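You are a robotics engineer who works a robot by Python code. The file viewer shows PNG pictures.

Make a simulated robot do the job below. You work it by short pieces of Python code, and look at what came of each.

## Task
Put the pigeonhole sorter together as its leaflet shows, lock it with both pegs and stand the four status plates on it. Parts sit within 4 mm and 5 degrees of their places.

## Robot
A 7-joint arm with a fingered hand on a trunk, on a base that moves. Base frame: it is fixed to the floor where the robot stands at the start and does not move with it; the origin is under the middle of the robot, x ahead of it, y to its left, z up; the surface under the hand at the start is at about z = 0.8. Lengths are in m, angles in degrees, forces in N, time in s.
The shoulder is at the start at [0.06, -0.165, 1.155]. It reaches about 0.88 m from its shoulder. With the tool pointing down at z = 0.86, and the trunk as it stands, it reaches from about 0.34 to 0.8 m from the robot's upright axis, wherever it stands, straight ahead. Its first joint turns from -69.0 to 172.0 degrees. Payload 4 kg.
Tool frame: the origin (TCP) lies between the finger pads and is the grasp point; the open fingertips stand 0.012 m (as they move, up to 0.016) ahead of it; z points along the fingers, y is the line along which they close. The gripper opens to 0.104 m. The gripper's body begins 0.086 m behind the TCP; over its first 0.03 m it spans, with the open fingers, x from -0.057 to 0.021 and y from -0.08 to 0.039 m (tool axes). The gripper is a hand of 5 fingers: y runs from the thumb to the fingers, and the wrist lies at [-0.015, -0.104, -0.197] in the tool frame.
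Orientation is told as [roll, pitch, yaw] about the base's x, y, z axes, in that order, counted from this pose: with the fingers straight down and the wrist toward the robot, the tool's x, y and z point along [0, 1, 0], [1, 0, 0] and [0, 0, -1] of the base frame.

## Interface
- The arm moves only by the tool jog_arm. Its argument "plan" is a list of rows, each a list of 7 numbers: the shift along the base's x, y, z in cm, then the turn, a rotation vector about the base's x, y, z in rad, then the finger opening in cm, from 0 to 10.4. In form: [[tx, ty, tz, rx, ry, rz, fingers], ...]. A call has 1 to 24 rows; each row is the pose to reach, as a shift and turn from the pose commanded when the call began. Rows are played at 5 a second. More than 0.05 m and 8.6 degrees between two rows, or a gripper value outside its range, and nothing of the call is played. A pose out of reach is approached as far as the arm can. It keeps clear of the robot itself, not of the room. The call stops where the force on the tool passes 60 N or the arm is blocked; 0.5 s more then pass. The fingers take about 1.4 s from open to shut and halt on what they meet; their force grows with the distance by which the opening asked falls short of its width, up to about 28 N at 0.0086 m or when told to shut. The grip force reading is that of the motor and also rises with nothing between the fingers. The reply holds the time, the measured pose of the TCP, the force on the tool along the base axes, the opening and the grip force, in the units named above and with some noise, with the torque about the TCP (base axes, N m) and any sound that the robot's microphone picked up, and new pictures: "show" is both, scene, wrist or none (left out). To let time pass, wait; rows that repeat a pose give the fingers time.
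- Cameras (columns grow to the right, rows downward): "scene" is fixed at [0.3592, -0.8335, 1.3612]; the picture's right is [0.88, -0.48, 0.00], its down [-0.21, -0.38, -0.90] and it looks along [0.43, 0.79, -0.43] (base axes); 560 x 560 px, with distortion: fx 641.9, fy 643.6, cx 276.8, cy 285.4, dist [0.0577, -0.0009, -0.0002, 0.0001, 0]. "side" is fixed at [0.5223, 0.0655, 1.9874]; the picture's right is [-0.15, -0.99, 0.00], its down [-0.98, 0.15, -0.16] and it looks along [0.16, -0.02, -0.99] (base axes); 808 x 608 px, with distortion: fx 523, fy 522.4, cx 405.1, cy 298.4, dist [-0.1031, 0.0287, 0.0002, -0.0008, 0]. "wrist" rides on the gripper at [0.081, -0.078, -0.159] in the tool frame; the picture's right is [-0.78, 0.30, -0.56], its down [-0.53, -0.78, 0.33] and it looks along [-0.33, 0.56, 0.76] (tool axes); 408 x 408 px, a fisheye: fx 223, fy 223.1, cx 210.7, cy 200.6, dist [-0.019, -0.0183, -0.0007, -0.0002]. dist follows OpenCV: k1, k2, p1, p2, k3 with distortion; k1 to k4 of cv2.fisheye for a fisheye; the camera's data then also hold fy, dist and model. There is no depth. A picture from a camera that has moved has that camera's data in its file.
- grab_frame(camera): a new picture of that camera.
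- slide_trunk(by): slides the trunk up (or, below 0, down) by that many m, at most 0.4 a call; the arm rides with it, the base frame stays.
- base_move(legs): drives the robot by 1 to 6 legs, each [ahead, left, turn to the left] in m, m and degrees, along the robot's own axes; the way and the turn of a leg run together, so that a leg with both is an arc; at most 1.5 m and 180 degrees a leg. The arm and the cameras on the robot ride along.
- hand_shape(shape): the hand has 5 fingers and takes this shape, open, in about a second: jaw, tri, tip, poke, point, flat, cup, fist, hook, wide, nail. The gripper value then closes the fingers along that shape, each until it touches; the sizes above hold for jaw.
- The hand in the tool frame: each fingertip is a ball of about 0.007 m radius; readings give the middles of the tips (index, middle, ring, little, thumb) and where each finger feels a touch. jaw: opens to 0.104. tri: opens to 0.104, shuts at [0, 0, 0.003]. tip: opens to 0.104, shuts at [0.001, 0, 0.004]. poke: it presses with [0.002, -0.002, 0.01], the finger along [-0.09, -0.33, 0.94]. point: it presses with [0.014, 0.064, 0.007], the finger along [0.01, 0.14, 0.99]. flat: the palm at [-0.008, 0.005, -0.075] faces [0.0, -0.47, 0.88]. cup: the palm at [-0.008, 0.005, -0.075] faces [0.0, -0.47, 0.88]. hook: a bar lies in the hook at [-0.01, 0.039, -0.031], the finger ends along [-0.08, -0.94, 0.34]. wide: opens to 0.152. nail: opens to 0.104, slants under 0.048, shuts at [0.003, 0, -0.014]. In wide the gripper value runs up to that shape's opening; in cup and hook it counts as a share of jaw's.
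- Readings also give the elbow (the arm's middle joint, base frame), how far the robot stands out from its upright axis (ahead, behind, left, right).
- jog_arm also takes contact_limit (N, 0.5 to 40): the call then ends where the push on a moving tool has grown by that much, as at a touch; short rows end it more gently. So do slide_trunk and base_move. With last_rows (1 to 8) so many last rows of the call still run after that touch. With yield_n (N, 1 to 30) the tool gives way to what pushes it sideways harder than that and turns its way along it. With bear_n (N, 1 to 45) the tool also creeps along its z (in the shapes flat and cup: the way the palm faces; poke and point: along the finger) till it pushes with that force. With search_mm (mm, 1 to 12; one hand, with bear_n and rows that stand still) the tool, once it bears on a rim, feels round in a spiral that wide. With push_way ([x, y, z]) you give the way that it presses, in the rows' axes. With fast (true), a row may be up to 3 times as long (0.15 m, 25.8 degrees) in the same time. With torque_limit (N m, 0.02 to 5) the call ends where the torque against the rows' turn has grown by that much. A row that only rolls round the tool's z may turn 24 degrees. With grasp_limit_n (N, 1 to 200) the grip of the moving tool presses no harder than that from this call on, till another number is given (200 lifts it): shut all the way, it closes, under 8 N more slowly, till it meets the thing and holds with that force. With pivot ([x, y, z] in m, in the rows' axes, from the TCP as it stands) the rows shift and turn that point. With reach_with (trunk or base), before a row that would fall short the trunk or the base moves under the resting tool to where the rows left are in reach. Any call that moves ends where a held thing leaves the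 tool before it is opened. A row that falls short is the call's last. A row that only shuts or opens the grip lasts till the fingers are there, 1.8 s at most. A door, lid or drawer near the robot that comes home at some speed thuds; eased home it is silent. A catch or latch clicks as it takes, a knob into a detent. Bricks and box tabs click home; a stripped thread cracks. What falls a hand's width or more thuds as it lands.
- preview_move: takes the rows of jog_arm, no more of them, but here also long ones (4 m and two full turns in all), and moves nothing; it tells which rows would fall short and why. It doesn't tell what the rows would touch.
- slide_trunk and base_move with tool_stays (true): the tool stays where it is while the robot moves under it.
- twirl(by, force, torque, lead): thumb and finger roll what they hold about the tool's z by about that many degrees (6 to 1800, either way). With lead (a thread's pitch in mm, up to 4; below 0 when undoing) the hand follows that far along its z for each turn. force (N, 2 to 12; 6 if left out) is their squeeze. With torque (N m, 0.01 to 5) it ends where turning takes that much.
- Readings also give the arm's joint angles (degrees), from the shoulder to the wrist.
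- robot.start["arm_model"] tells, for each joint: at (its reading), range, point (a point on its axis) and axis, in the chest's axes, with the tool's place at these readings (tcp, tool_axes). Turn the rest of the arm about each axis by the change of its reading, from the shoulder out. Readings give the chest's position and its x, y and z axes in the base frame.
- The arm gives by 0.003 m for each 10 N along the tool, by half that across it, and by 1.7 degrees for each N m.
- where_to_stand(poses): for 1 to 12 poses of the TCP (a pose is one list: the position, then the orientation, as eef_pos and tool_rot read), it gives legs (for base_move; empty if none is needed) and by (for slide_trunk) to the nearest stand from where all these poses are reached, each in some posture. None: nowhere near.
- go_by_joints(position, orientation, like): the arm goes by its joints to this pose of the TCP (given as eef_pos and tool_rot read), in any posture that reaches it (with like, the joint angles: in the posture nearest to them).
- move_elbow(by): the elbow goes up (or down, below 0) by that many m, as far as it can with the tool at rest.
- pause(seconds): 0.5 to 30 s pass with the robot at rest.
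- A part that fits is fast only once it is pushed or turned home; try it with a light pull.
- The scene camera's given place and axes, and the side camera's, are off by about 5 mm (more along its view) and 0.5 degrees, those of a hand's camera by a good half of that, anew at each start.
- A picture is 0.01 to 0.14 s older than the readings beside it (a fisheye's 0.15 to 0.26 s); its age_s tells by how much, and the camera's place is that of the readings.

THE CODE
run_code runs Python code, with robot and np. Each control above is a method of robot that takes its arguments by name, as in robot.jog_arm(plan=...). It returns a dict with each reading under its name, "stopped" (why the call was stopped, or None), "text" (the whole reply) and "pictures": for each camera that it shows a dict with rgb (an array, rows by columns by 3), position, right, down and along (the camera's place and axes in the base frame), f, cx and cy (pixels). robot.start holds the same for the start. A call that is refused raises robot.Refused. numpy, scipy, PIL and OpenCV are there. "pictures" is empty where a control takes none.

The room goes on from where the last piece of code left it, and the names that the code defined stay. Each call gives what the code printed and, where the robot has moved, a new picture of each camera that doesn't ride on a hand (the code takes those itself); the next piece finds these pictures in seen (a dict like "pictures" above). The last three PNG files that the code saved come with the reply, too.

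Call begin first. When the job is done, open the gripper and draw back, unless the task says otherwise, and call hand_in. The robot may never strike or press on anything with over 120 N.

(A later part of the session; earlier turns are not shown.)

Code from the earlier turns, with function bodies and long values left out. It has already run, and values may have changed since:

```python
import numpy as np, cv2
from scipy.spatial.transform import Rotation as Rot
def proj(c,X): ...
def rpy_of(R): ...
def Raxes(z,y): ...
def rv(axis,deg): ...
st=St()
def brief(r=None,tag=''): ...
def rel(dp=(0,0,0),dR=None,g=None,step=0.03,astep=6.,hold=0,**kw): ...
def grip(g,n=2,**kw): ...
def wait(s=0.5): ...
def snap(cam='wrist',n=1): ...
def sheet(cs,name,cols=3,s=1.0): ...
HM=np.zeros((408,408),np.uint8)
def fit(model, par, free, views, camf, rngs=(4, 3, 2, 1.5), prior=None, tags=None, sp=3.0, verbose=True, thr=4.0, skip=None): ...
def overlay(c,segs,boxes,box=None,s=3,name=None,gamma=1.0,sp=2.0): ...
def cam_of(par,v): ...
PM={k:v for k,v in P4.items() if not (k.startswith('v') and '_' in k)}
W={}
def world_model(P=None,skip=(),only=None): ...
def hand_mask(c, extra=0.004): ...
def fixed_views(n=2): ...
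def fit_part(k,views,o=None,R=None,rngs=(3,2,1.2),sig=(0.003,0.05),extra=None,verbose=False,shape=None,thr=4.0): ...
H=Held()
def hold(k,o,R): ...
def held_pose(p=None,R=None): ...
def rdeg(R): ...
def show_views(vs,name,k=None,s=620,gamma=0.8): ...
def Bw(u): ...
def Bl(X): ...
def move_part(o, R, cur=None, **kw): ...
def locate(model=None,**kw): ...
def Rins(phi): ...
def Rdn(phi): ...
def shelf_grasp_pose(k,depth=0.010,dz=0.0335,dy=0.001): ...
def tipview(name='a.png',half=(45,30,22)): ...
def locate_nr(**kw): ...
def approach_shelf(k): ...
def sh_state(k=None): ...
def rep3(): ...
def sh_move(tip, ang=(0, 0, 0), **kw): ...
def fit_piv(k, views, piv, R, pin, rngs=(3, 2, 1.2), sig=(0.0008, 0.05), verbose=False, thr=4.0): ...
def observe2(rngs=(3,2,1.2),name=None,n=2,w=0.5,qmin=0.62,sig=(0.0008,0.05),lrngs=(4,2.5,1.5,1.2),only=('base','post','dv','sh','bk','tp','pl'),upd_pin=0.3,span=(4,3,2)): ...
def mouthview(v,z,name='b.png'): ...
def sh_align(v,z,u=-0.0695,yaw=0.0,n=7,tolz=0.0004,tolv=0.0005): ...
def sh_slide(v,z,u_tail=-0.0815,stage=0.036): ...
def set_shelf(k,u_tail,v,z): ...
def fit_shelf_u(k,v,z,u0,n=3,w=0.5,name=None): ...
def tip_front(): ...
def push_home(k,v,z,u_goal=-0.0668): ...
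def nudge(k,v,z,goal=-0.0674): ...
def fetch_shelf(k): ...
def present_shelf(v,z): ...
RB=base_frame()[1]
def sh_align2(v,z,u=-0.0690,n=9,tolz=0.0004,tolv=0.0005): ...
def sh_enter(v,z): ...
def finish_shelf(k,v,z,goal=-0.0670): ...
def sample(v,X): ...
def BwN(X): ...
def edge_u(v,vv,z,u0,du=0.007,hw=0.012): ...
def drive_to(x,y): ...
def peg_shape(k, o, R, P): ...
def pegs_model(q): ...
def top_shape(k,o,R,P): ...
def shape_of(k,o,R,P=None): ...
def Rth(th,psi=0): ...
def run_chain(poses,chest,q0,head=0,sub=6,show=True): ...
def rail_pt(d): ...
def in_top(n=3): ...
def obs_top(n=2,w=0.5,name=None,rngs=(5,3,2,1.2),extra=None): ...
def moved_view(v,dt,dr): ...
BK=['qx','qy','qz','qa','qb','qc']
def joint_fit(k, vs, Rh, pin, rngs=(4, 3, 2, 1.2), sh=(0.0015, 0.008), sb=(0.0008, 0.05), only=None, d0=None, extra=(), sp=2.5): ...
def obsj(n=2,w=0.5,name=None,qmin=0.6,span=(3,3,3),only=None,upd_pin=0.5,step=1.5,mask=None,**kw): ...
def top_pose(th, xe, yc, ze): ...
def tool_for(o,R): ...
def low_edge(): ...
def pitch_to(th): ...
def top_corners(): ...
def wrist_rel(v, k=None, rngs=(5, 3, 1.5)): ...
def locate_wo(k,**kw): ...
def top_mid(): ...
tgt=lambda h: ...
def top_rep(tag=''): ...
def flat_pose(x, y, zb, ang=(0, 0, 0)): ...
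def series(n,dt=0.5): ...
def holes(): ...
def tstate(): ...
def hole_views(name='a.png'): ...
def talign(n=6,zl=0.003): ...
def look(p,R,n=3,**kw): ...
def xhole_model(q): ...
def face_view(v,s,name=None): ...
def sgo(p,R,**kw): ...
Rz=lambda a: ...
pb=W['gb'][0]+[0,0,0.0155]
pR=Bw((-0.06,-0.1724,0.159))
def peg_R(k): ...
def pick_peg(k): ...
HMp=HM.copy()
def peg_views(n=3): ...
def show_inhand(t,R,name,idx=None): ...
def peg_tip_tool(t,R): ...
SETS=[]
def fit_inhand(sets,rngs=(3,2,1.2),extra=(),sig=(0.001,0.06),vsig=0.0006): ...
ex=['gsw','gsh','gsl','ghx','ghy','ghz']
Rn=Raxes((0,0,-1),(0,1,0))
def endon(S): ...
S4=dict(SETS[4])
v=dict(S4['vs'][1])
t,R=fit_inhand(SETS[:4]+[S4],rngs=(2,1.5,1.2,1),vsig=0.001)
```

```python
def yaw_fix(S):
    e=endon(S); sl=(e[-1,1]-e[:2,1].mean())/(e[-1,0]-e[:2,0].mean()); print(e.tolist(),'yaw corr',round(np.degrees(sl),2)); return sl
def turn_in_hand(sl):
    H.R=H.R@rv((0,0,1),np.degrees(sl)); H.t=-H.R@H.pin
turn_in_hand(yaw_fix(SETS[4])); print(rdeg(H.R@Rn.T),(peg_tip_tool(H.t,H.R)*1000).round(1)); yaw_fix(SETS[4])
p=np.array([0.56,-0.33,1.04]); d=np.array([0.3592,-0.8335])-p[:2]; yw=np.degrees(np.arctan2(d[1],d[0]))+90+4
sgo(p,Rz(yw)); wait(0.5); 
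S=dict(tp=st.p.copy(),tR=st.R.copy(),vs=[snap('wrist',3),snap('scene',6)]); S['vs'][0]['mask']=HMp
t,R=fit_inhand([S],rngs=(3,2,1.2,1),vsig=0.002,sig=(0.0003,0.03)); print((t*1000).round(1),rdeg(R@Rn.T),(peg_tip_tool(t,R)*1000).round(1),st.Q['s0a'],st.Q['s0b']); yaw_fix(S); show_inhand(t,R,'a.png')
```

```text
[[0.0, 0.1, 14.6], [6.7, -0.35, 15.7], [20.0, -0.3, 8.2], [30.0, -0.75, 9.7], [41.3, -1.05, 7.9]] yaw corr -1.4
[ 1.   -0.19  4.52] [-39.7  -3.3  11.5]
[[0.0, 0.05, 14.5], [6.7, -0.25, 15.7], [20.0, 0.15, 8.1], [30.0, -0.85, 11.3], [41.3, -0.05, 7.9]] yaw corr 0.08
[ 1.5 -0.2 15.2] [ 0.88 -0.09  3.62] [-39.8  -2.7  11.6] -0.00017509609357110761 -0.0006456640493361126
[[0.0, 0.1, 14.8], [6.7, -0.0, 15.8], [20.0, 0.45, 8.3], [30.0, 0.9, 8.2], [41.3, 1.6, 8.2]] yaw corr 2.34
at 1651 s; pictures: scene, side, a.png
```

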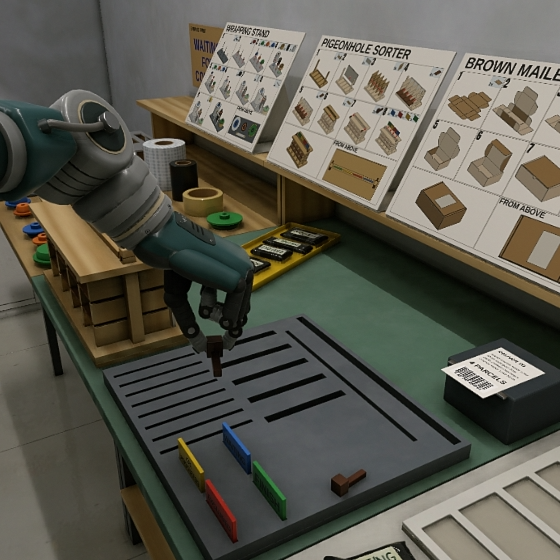

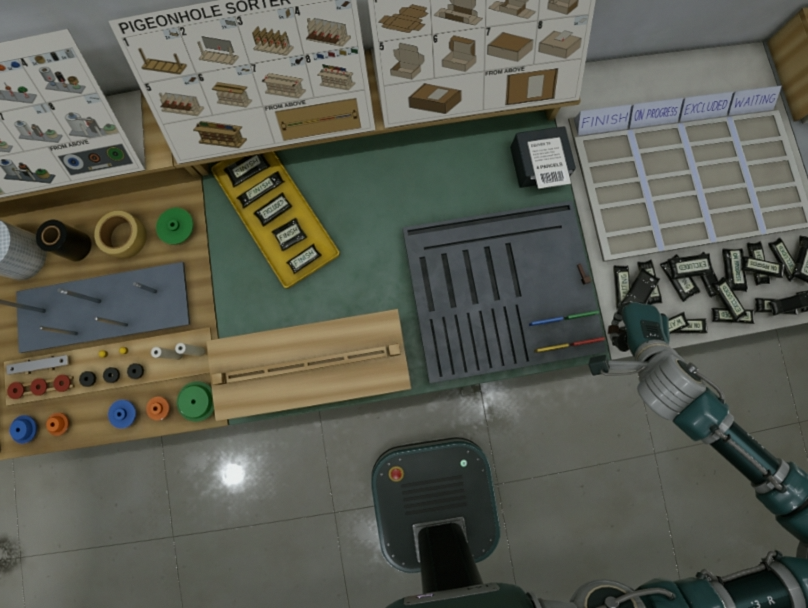

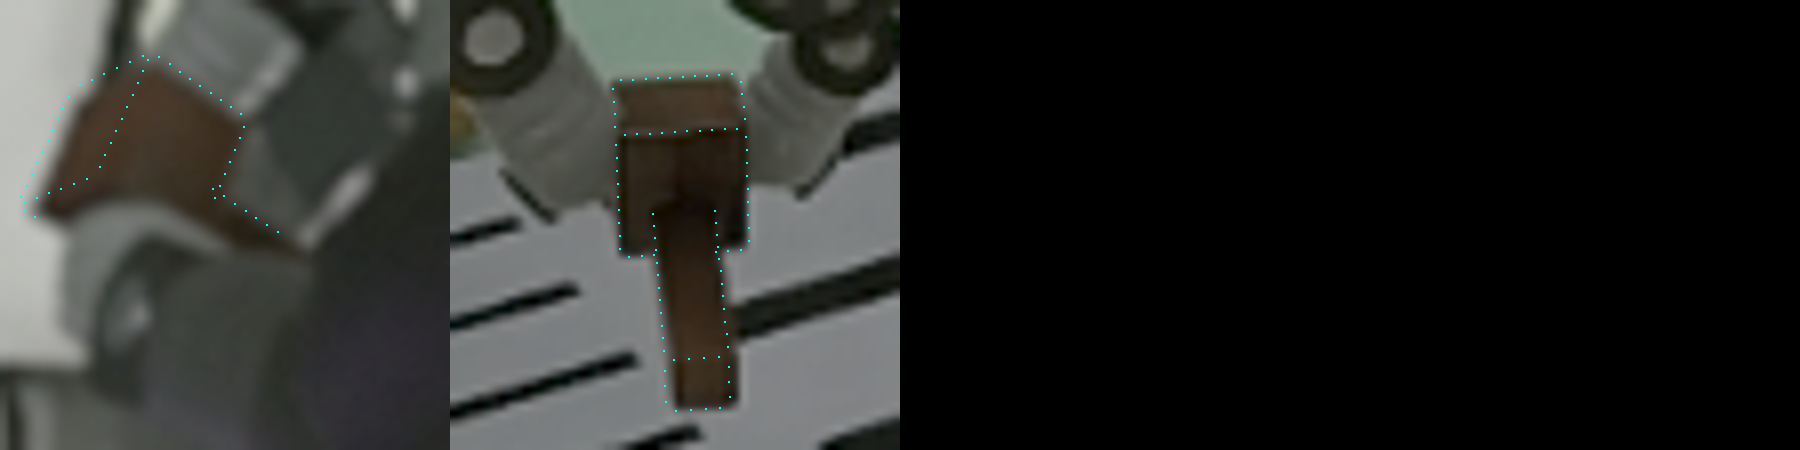

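```python
turn_in_hand(yaw_fix(S)); print(rdeg(H.R@Rn.T))
def wrist_peg(v,sig=(0.0008,0.0008,0.0002,0.01,0.01,0.08),rngs=(2,1.5,1.2,1)):
    c=dict(cam_of(PM,v)); c['position']=v['tR'].T@(np.array(c['position'])-v['tp']); c['mask']=HMp
    for a in ('right','down','along'): c[a]=v['tR'].T@np.array(c[a])
    def pose(q):
        R=Rot.from_rotvec([q[a] for a in BK[3:]]).as_matrix()@H.R; return -R@(H.pin+np.array([q[a] for a in BK[:3]])),R
    Q,sd,_=fit(lambda q:shape_of(H.k,*pose(q),q),{**PM,**{a:0. for a in BK}},BK,[c],lambda q,v:v,rngs=rngs,prior={a:(0.,sig[i]) for i,a in enumerate(BK)},sp=0.8,verbose=False,thr=2.5)
    return pose(Q)
for s_ in SETS+[S]:
    t,R=wrist_peg(s_['vs'][0]); print((t*1000).round(1),rdeg(R@Rn.T),(peg_tip_tool(t,R)*1000).round(1))
for nm,poses in [('R',[((0.6,-0.05,1.05),Rz(-45)),(pR,Rz(-89)),(pR+[0.04,0,0],Rz(-89))])]:
    res=[]
    for cx in (0.0,0.05,0.1,0.16):
        for cy in (0.0,0.1,0.2,0.3,0.4,0.5):
            w,e,out=run_chain(poses,(cx,cy,1.31),[40,50,-60,100,20,-80,90],show=False,sub=4); res.append((round(float(w),1),round(float(e),4),cx,cy))
    res.sort(key=lambda x:-(x[0]-1000*x[1])); print(nm,res[:7]); run_chain(poses,(*res[0][2:],1.31),[40,50,-60,100,20,-80,90])
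```

```text
[[0.0, 0.1, 14.8], [6.7, -0.0, 15.8], [20.0, 0.45, 8.3], [30.0, 0.9, 8.2], [41.3, 1.6, 8.2]] yaw corr 2.34
[ 1.   -0.17  2.18]
[ 1.4 -0.1 15.1] [ 0.99 -0.15  3.03] [-40.   -2.2  11.5]
[ 1.1 -0.2 15.1] [ 1.03 -0.21  2.71] [-40.2  -2.1  11.5]
[ 1.9 -0.3 15.2] [ 1.01 -0.16  2.61] [-39.4  -2.1  11.5]
[ 1.4 -0.3 15.2] [ 1.01 -0.19  1.11] [-39.9  -1.   11.5]
[ 1.6 -0.2 15.2] [ 1.05 -0.14  5.43] [-39.6  -4.   11.5]
[ 1.  -0.3 15.1] [ 1.02 -0.24  2.36] [-40.3  -2.   11.4]
[ 0.7 -0.6 15.1] [ 1.01 -0.24  2.23] [-40.6  -2.2  11.4]
R [(16.7, 0.0, 0.0, 0.5), (15.0, 0.0, 0.05, 0.5), (14.8, 0.0, 0.16, 0.5), (13.8, 0.0, 0.1, 0.5), (11.7, 0.0, 0.0, 0.1), (11.3, 0.0, 0.0, 0.4), (10.8, 0.0, 0.0, 0.2)]
    [ 61.  66. -58.  69.  50. -65.  51.] 0.0 50 elbow [0.2  0.03 1.25]
    [ 65.  60. -77.  88.  45. -98. 117.] 0.0 17 elbow [0.23 0.05 1.24]
    [ 72.  54. -86.  78.  48. -94. 115.] 0.0 21 elbow [0.26 0.07 1.25]
at 1651 s; pictures: none, as the robot has not moved
```

```python
grip(0.0,n=2,grasp_limit_n=5)
PM['gsw']=0.0078; PM['gsh']=0.0075
def peg_target(s,u_tip,zb,ang=(0,0,0),dv=0.0):
    R=RB@Rot.from_rotvec(np.radians(ang)).as_matrix()
    return Bw((u_tip,s*PM['pv']+dv,zb))-R@np.array([PM['ghx']/2+PM['gsl'],0,0]),R
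def peg_obs(n=4,w=0.5,show=None):
    k=H.k
    if w: wait(w)
    W[k]=held_pose(); v=locate_wo(k,n=n,w=0,rngs=(4,2.5,1.5,1.2))
    t,R=wrist_peg(v); H.t,H.R=t,R; H.pin=-R.T@t; W[k]=held_pose(st.tp,st.tR); st.vs=[v]
    o,Rw=W[k]; tip=Bl(o+Rw@np.array([PM['ghx']/2+PM['gsl'],0,0])); a=rdeg(RB.T@Rw); s=np.sign(tip[1]); tip[1]-=s*PM['pv']; hd=Bl(o); hd[1]-=s*PM['pv']
    print('t',st.r['t'],'tip',(tip*1000).round(1),'head',(hd*1000).round(1),'ang',a,'in hand',rdeg(H.R@Rn.T),'F',st.r.get('mean force'))
    if show:
        c=snap('scene',4); st.vs=[v,c]; sg,bx=world_model(); v2=dict(v); v2['mask']=HMp; ims=[]
        for vv,hw in ((v2,36),(c,36)):
            cc=cam_of(PM,vv); u=proj(cc,o+Rw@np.array([0.025,0,0.006]))[0].astype(int); u=np.maximum(u,hw)
            ims.append(overlay(cc,sg,bx,box=(u[0]-hw,u[1]-hw,u[0]+hw,u[1]+hw),s=860,gamma=0.6,sp=1.5))
        sheet(ims,show,cols=2)
    return tip,hd,a
sgo((0.58,-0.12,1.04),Rz(45)); sgo((0.54,0.02,1.03),Rz(89)); W['ga']=held_pose()
move_part(*peg_target(-1,-0.024,0.165),step=0.012); peg_obs()
move_part(*peg_target(-1,-0.022,0.147),step=0.003,hold=1); peg_obs(show='a.png'); print(st.r['joint angles'])
```

```text
t 1659.0 tip [-22.7  -0.7 165.1] head [-64.1  -0.7 165.2] ang [-0.07  0.06  0.01] in hand [ 1.04 -0.21  2.31] F [0.0, -0.15, 0.05]
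t 1661.2 tip [-21.8   0.8 146.4] head [-63.2   0.8 146.5] ang [-0.09  0.06  0.04] in hand [ 1.06 -0.21  2.27] F [-0.24, -0.14, 0.05]
[50.7, 33.4, -64.0, 109.6, 78.1, -68.2, -29.5]
at 1661 s; pictures: scene, side, a.png
```

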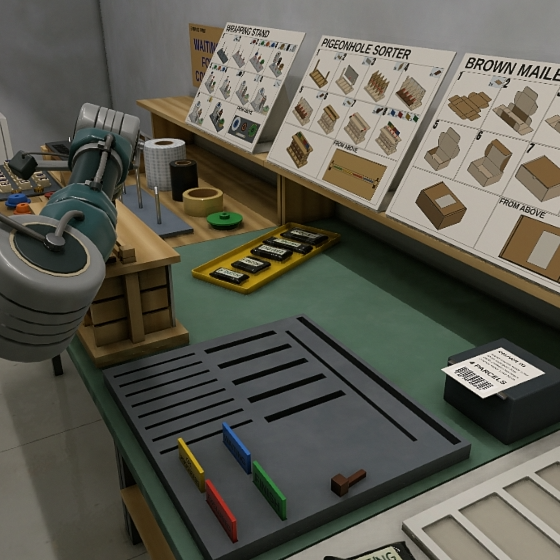

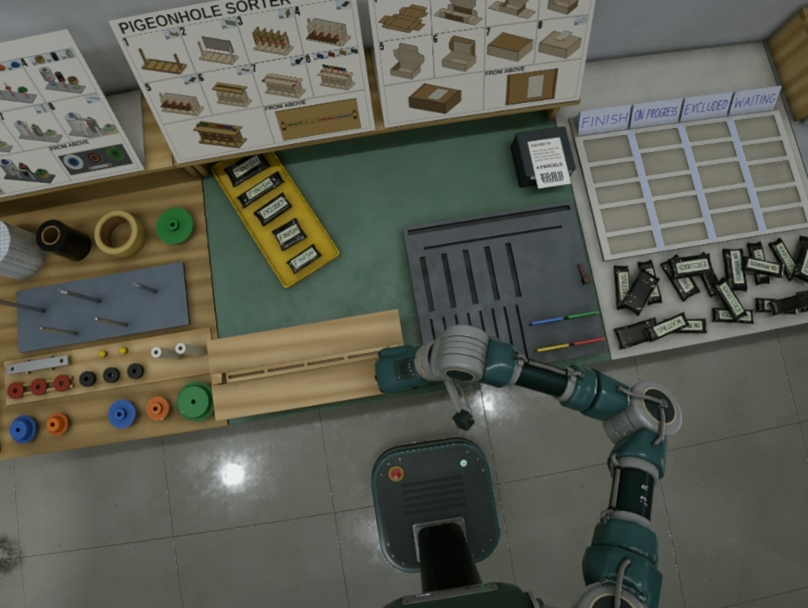

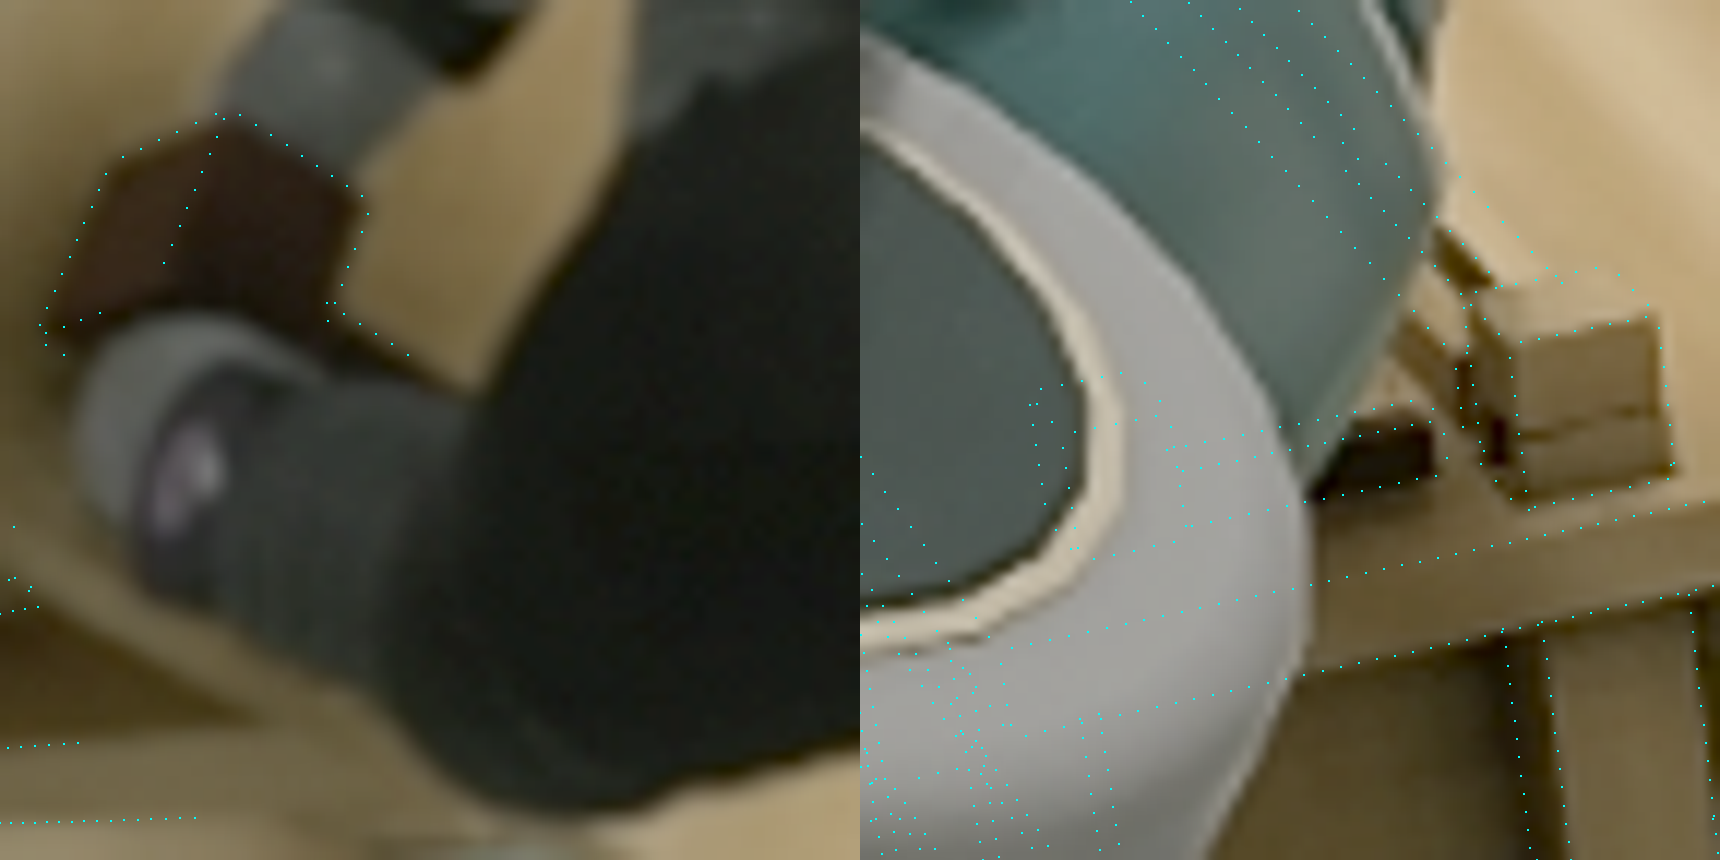

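```python
def peg_align(s,zb=0.1432,dv=0.0002,u=-0.0175,n=6):
    for i in range(n):
        tip,hd,a=peg_obs(); e=np.array([u,dv,zb])-tip
        if abs(e[1])<0.00035 and abs(e[2])<0.0003 and abs(e[0])<0.0018: return True
        if abs(e[0])<0.001: e[0]=0
        rel(RB@(e*(1.0 if i==0 else 0.8)),step=0.0015,hold=1,contact_limit=2.5)
    tip,hd,a=peg_obs(); e=np.array([u,dv,zb])-tip
    return abs(e[1])<0.00045 and abs(e[2])<0.0004
ok=peg_align(-1); print(ok)
if ok:
    r=rel(RB@np.array([0.008,0,0]),step=0.0005,contact_limit=1.5); print(r['stopped'],r['wrist_force']); peg_obs(show='a.png')
```

```text
t 1661.7 tip [-21.9   0.7 146.4] head [-63.2   0.6 146.5] ang [-0.11  0.06  0.05] in hand [ 1.08 -0.21  2.26] F [0.04, -0.08, 0.01]
t 1663.5 tip [-17.8   0.4 143.6] head [-59.2  -0.1 143.6] ang [-0.1   0.02  0.78] in hand [ 1.08 -0.24  1.54] F [-0.07, -0.28, 0.02]
t 1664.7 tip [-17.7   0.3 143.6] head [-59.1  -0.2 143.6] ang [-0.12  0.01  0.75] in hand [ 1.1  -0.26  1.57] F [0.54, -0.1, -0.16]
t 1665.8 tip [-17.7   0.3 143.6] head [-59.1  -0.2 143.6] ang [-0.14 -0.    0.71] in hand [ 1.11 -0.28  1.62] F [0.24, -0.23, -0.19]
t 1666.8 tip [-17.7   0.3 143.6] head [-59.1  -0.1 143.6] ang [-0.15 -0.02  0.59] in hand [ 1.13 -0.29  1.74] F [-0.33, 0.03, -0.15]
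t 1667.9 tip [-17.5   0.4 143. ] head [-58.8  -0.3 143. ] ang [-0.16 -0.09  0.94] in hand [ 1.13 -0.36  1.39] F [0.04, 0.24, 1.3]
True
None [0.1, 0.3, 1.2]
t 1671.8 tip [-10.1  -0.4 142.8] head [-51.5  -0.4 142.7] ang [-0.18 -0.1  -0.1 ] in hand [ 1.15 -0.37  2.41] F [-0.91, -0.35, 0.57]
at 1672 s; pictures: scene, side, a.png
```

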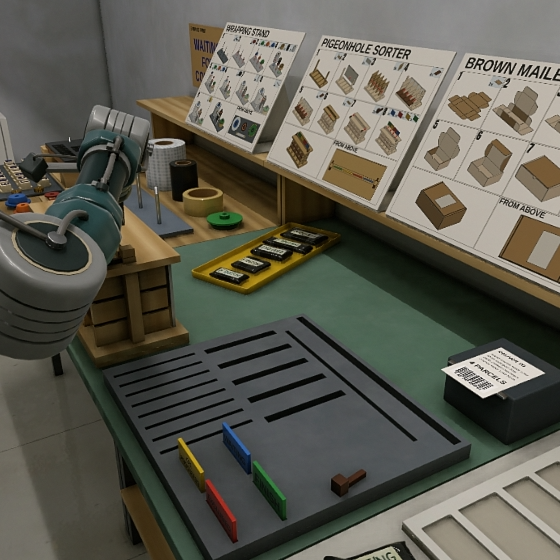

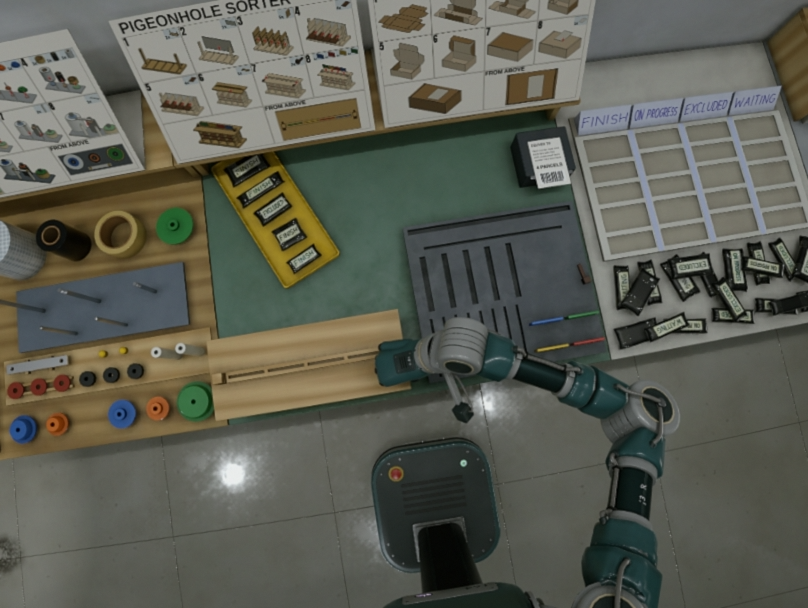

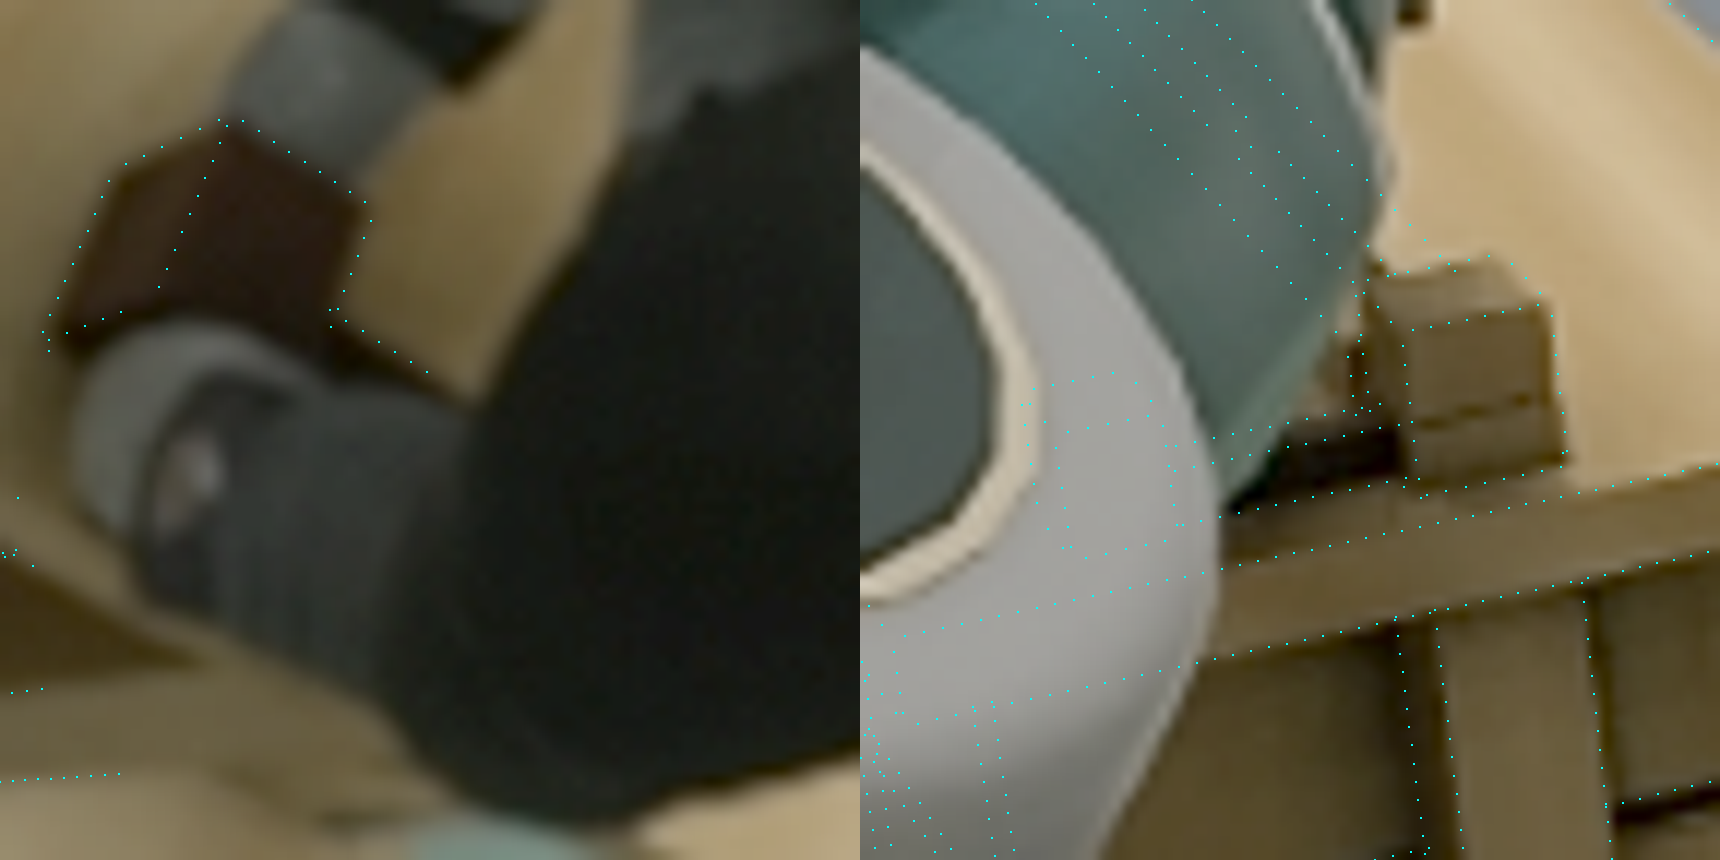

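```python
def peg_push(s,goal=-0.0245):
    for i in range(5):
        tip,hd,a=peg_obs(n=3)
        if hd[0]>goal-0.001: return True
        d=np.array([min(0.011,goal-hd[0]),np.clip(-hd[1]*0.7,-0.0006,0.0006),np.clip((0.1434-hd[2])*0.8,-0.0006,0.0007)])
        r=rel(RB@d,step=0.0008,contact_limit=2.5)
        if r['stopped']: print('stopped',r['wrist_force']); peg_obs(); return False
    return False
print(peg_push(-1)); peg_obs(show='a.png')
```

```text
t 1672.3 tip [-10.1  -0.5 142.8] head [-51.5  -0.4 142.7] ang [-0.19 -0.13 -0.17] in hand [ 1.16 -0.4   2.47] F [0.04, -0.11, 0.94]
t 1676.0 tip [  1.7  -0.8 143.4] head [-39.6  -0.6 143.3] ang [-0.19 -0.14 -0.28] in hand [ 1.16 -0.4   2.6 ] F [-0.03, 0.04, 0.35]
t 1679.7 tip [ 11.6  -0.4 143. ] head [-29.8   0.6 142.9] ang [-0.22 -0.1  -1.39] in hand [ 1.18 -0.38  3.7 ] F [-0.69, -1.24, 0.73]
t 1682.0 tip [ 17.2  -1.  143.4] head [-24.2  -0.6 143.2] ang [-0.24 -0.15 -0.54] in hand [ 1.2  -0.41  2.85] F [-0.09, -0.4, 0.0]
True
t 1682.5 tip [ 17.1  -0.2 143.4] head [-24.3  -0.6 143.3] ang [-0.24 -0.17  0.52] in hand [ 1.2  -0.42  1.79] F [-0.07, -0.26, -0.12]
at 1683 s; pictures: scene, side, a.png
```

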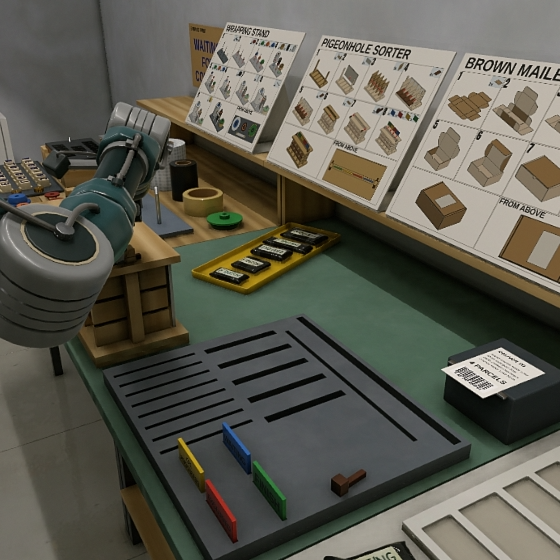

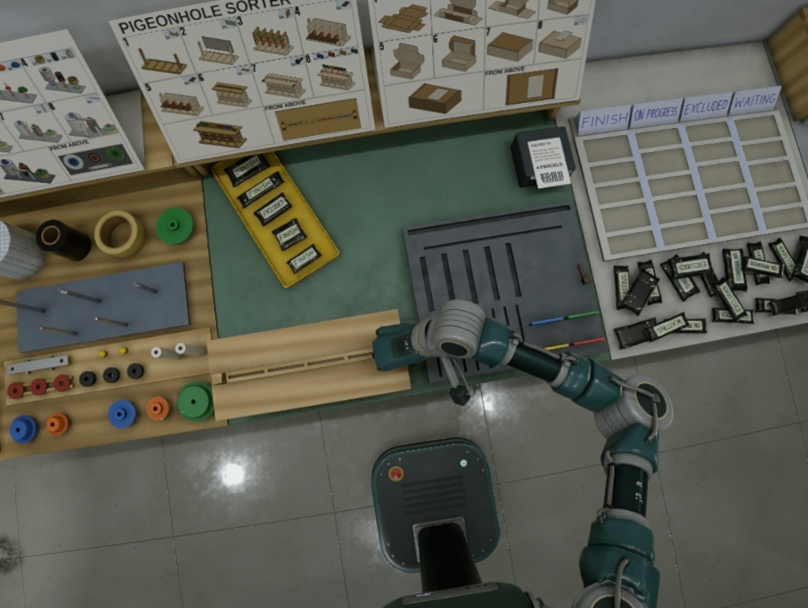

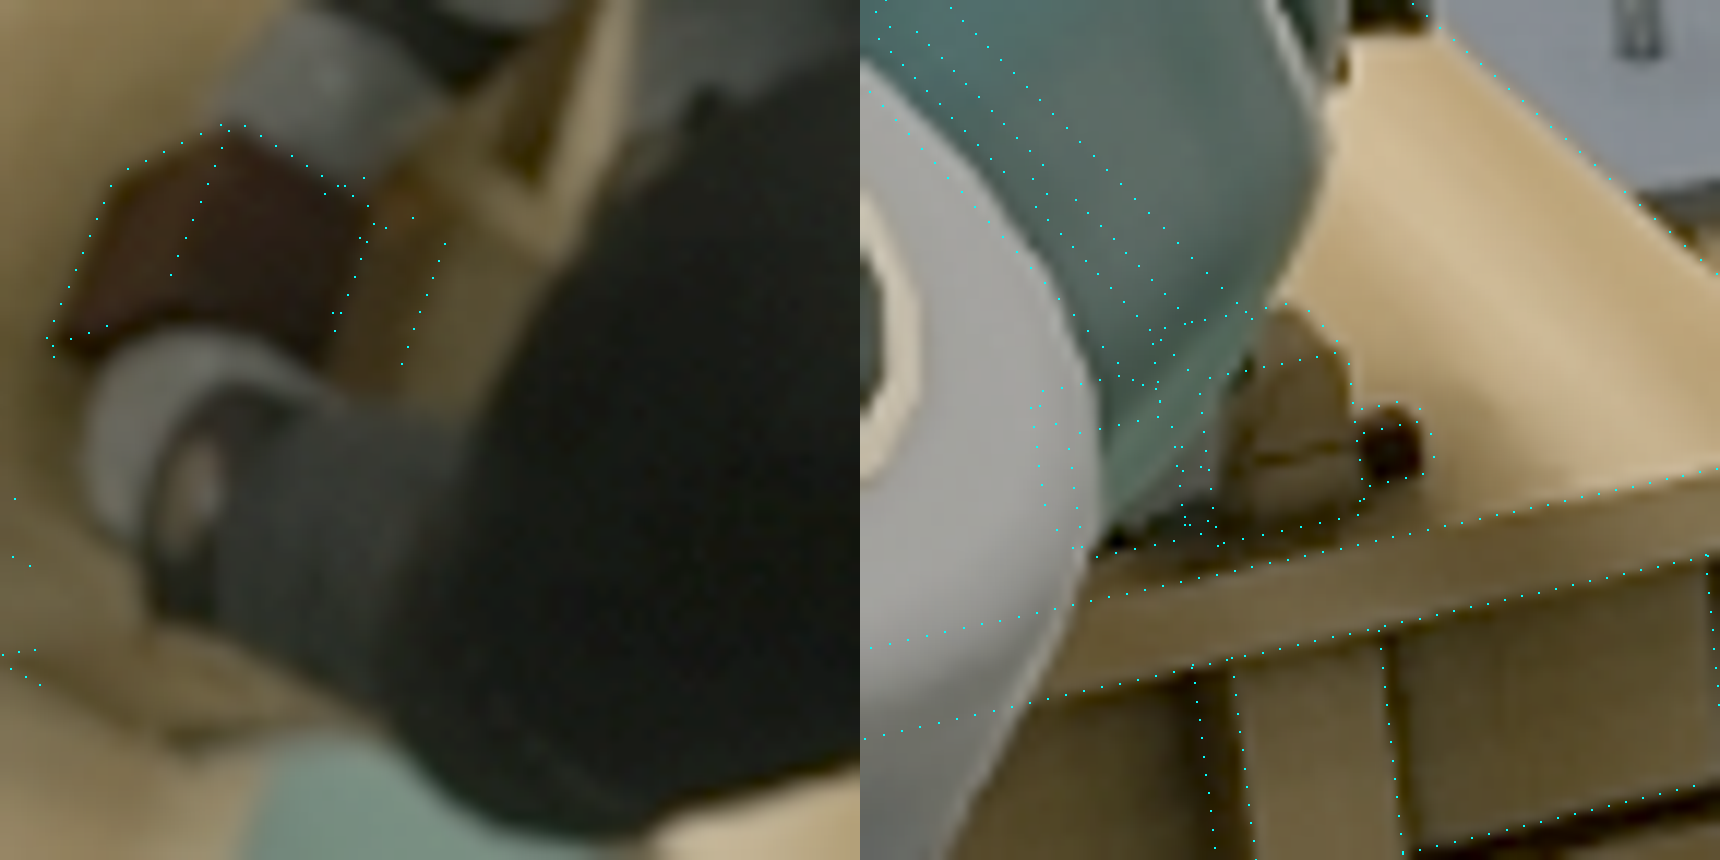

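```python
r=rel(RB@np.array([0.0055,0,0]),step=0.0004,contact_limit=2.5); print(r['stopped'],r['wrist_force']); tip,hd,a=peg_obs(); print(st.r.get('touch'))
```

```text
stopped in row 12: the force on the tool changed by as much as was asked; the commanded pose now lies on the row's line, as far along as the tool got [-3.5, -0.2, 1.0]
t 1686.0 tip [ 20.5   0.  143.8] head [-20.9   0.  143.8] ang [-0.23 -0.07 -0.  ] in hand [ 1.2  -0.35  2.37] F [-2.38, -0.03, -0.08]
[[0.001, 0.0087, 0.0038], None, None, None, [0.0009, -0.0081, 0.0023]]
at 1686 s; pictures: scene, side
```

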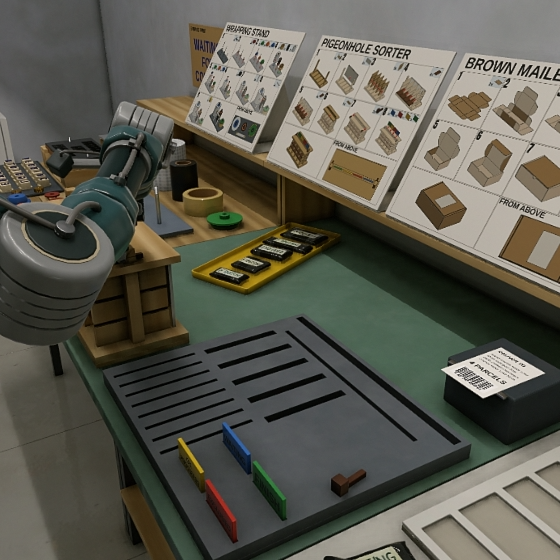

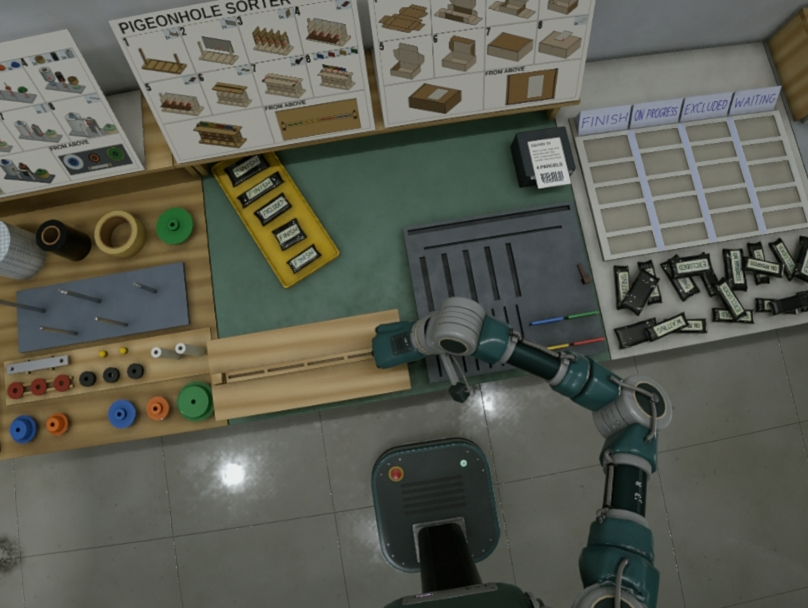

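```python
def peg_release(k,s):
    grip(2.5,n=2); H.k=None; rel(RB@np.array([-0.004,0,0.001]),step=0.002); rel(RB@np.array([-0.008,0,0.04]),step=0.005)
    W[k]=(Bw((-0.0208,s*PM['pv'],0.1425)),RB.copy())
    rel(RB@np.array([0.05,0.03,0.02]),step=0.012)
    v=locate_wo(k,n=4,rngs=(4,2.5,1.5,1.2)); vs=[v]+fixed_views(3); o,R=fit_part(k,vs,rngs=(3,2,1.2)); W[k]=(o,R); print((Bl(o)*1000).round(1),rdeg(RB.T@R)); show_views(vs,'a.png',k)
peg_release('ga',-1)
```

```text
[ -21.6 -172.8  142.9] [-0.38  0.63 -0.51]
at 1693 s; pictures: scene, side, a.png
```

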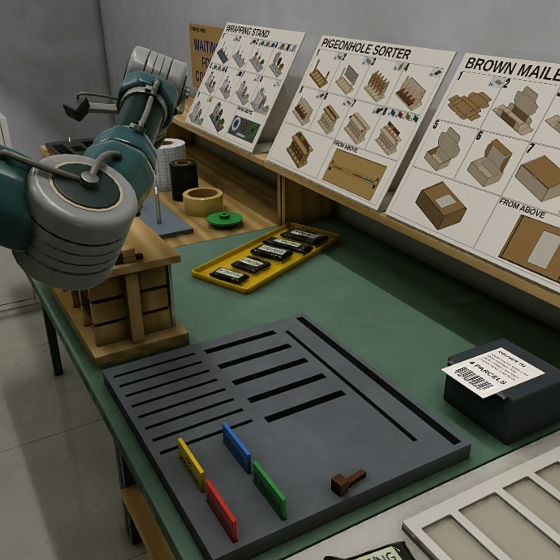

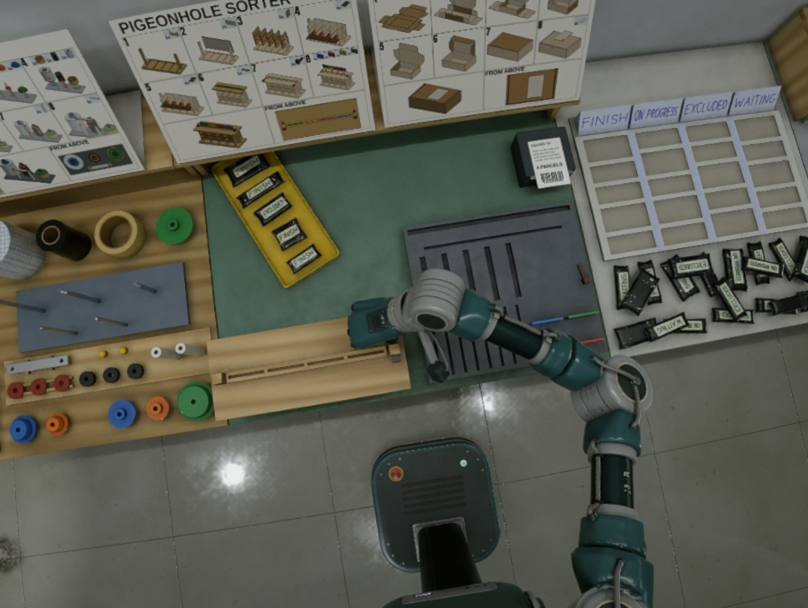

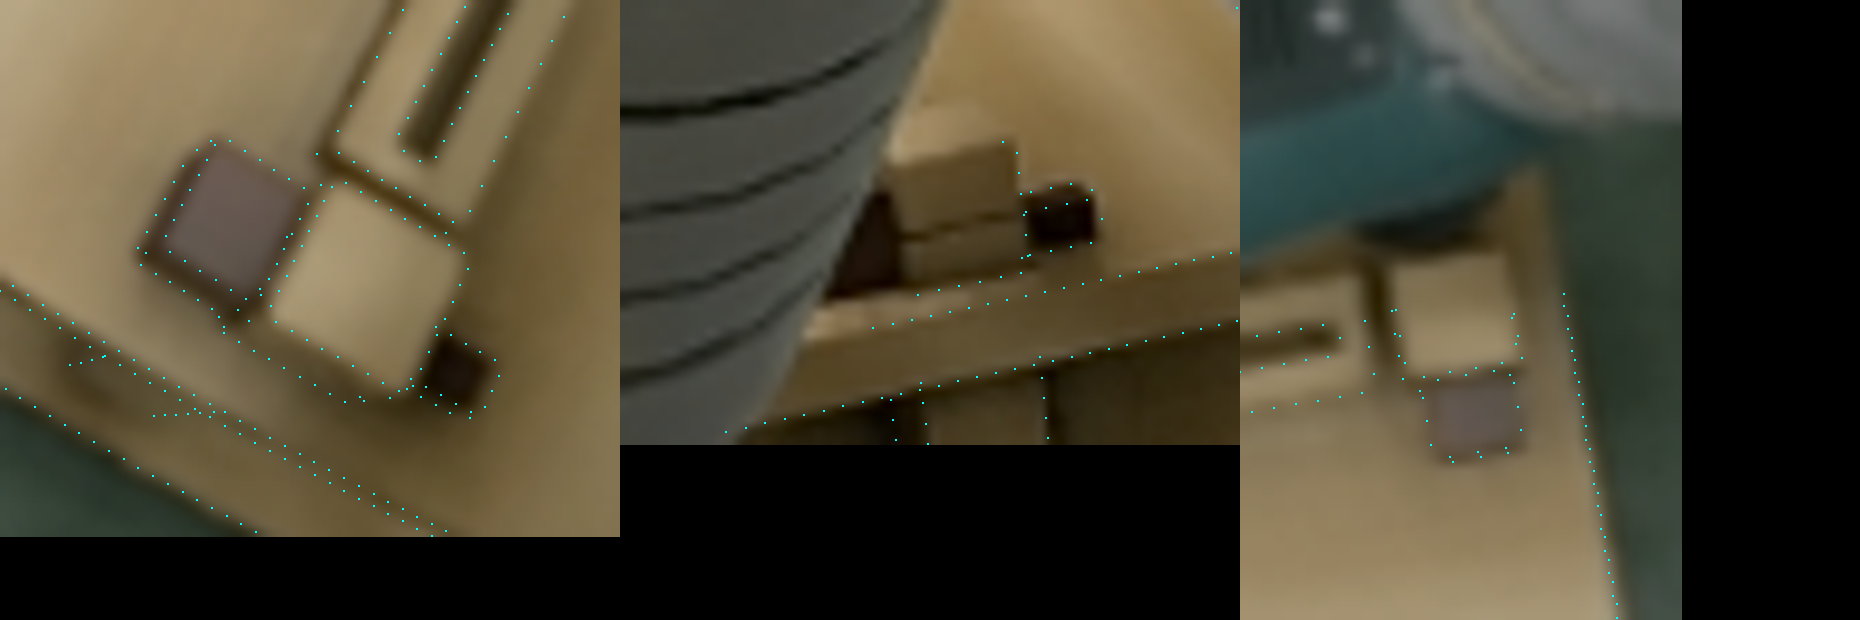

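```python
sgo((0.61,-0.08,1.07),Rz(91)); drive_to(0.17,-0.10)
Rg=peg_R('gb'); print(rpy_of(Rg))
sgo(pb+[0,0,0.13],Rg); print(st.r['joint angles'])
sgo(pb+[0,0,0.04],Rg,step=0.012,g=2.6); v=locate(n=3,rngs=(4,2.5,1.5,1.2)); print((st.tp-st.p).round(4),rdeg(st.tR@Rg.T),st.r['joint angles'])
sg,bx=world_model(); overlay(cam_of(PM,v),sg,bx,box=(0,0,408,408),s=900,gamma=0.7,name='a.png')
```

```text
[0.1693, -0.1023, 0.1] None [ 0.6689 -0.2135  1.0708]
[  0.       0.     101.5595]
[49.4, 52.7, -48.6, 75.2, 102.8, -88.7, -87.8]
[-0.0006 -0.0017  0.0016] [-0.18  0.1   0.16] [45.5, 47.8, -51.9, 65.4, 100.4, -83.3, -97.0]
at 1703 s; pictures: scene, side, a.png
```

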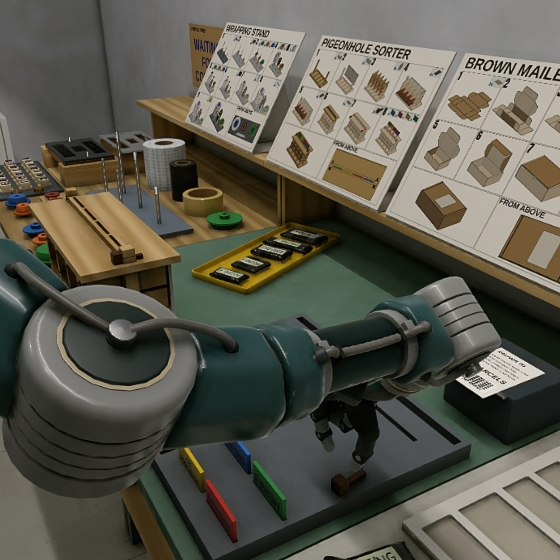

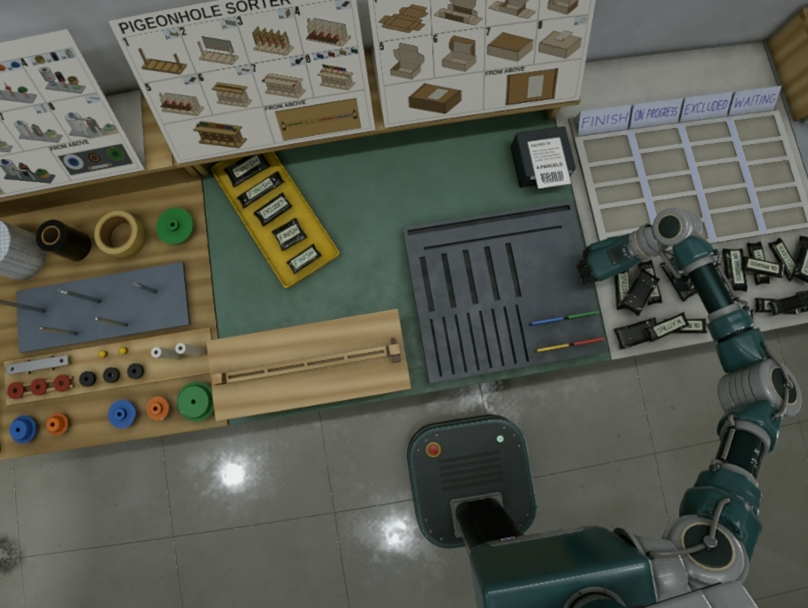

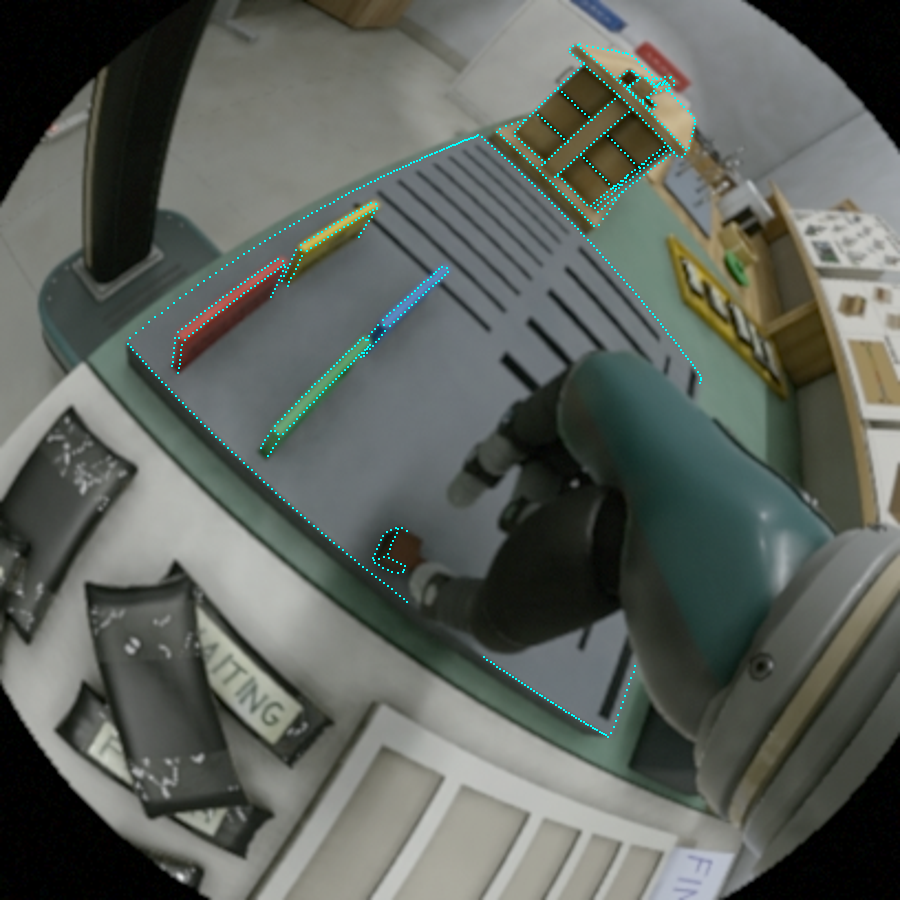

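```python
v=pick_peg('gb')
grip(0.0,n=3,grasp_limit_n=5); wait(0.5); brief(); locate(n=2)
hold('gb',*W['gb']); H.pin=W['gb'][1].T@(st.tp-W['gb'][0]); print(H.pin,rdeg(H.R@Rn.T))
rel((0,0,0.008),step=0.002); rel((0,0,0.05),step=0.008); SETS=[peg_views(4)]; brief()
sgo((0.66,-0.30,0.97),Rz(55)); SETS.append(peg_views(4))
p=np.array([0.62,-0.26,1.0]); d=np.array([0.3592,-0.8335])-p[:2]; yw=np.degrees(np.arctan2(d[1],d[0]))+90+2
sgo(p,Rz(yw)); S=peg_views(4); S['vs'][1].pop('mask'); SETS.append(S); print(st.r['joint angles'])
t,R=fit_inhand(SETS,vsig=0.001); print((t*1000).round(1),rdeg(R@Rn.T),(peg_tip_tool(t,R)*1000).round(1)); show_inhand(t,R,'a.png')
H.t,H.R=t,R; H.pin=-R.T@t; yaw_fix(S)
for s_ in SETS:
    t,R=wrist_peg(s_['vs'][0]); print((t*1000).round(1),rdeg(R@Rn.T),(peg_tip_tool(t,R)*1000).round(1))
```

```text
err [  0.1   0.7 -11.7]
at [-0.4 -0.2 -1.2] None [0.3, -0.21, 0.39] None
 p [0.6878, -0.3709, 0.8377] rot [0.1, 0.2, 101.8] F [-1.0, -0.3, 0.7] M [-0.05, 0.01, 0.04] w 0.0114 gf 4.9 | mean force: [-0.23, 0.24, 0.13] ; touch: [[0.0005, 0.0058, 0.004], -, -, -, [0.0001, -0.0104, 0.0024]]
[-0.0004  0.0005  0.0146] [-0.15 -0.11  0.15]
 p [0.69, -0.3713, 0.8967] rot [0.1, 0.2, 101.7] F [-0.9, 0.1, 0.3] M [-0.03, 0.0, -0.01] w 0.0114 gf 5.0 | mean force: [-0.15, 0.29, -0.03] ; touch: [[0.0012, 0.0056, 0.0038], -, -, -, [0.0008, -0.0093, 0.0029]]
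[33.5, 47.6, -48.1, 131.8, 21.5, -103.1, 77.9]
[-0.8 -1.  14.5] [ 1.02 -0.72  0.88] [-42.1  -1.6  10.2]
[[0.0, 0.05, 21.3], [6.7, 1.3, 17.0], [20.0, -1.3, 10.4], [30.0, 1.2, 10.6], [41.3, 1.2, 8.0]] yaw corr 0.79
[-0.7 -0.9 14.5] [ 1.03 -0.7   2.02] [-42.   -2.3  10.2]
[-0.7 -1.  14.5] [ 1.04 -0.69  2.14] [-42.   -2.5  10.2]
[-0.9 -1.1 14.5] [ 1.03 -0.78  0.74] [-42.3  -1.6  10.2]
at 1721 s; pictures: scene, side, a.png
```

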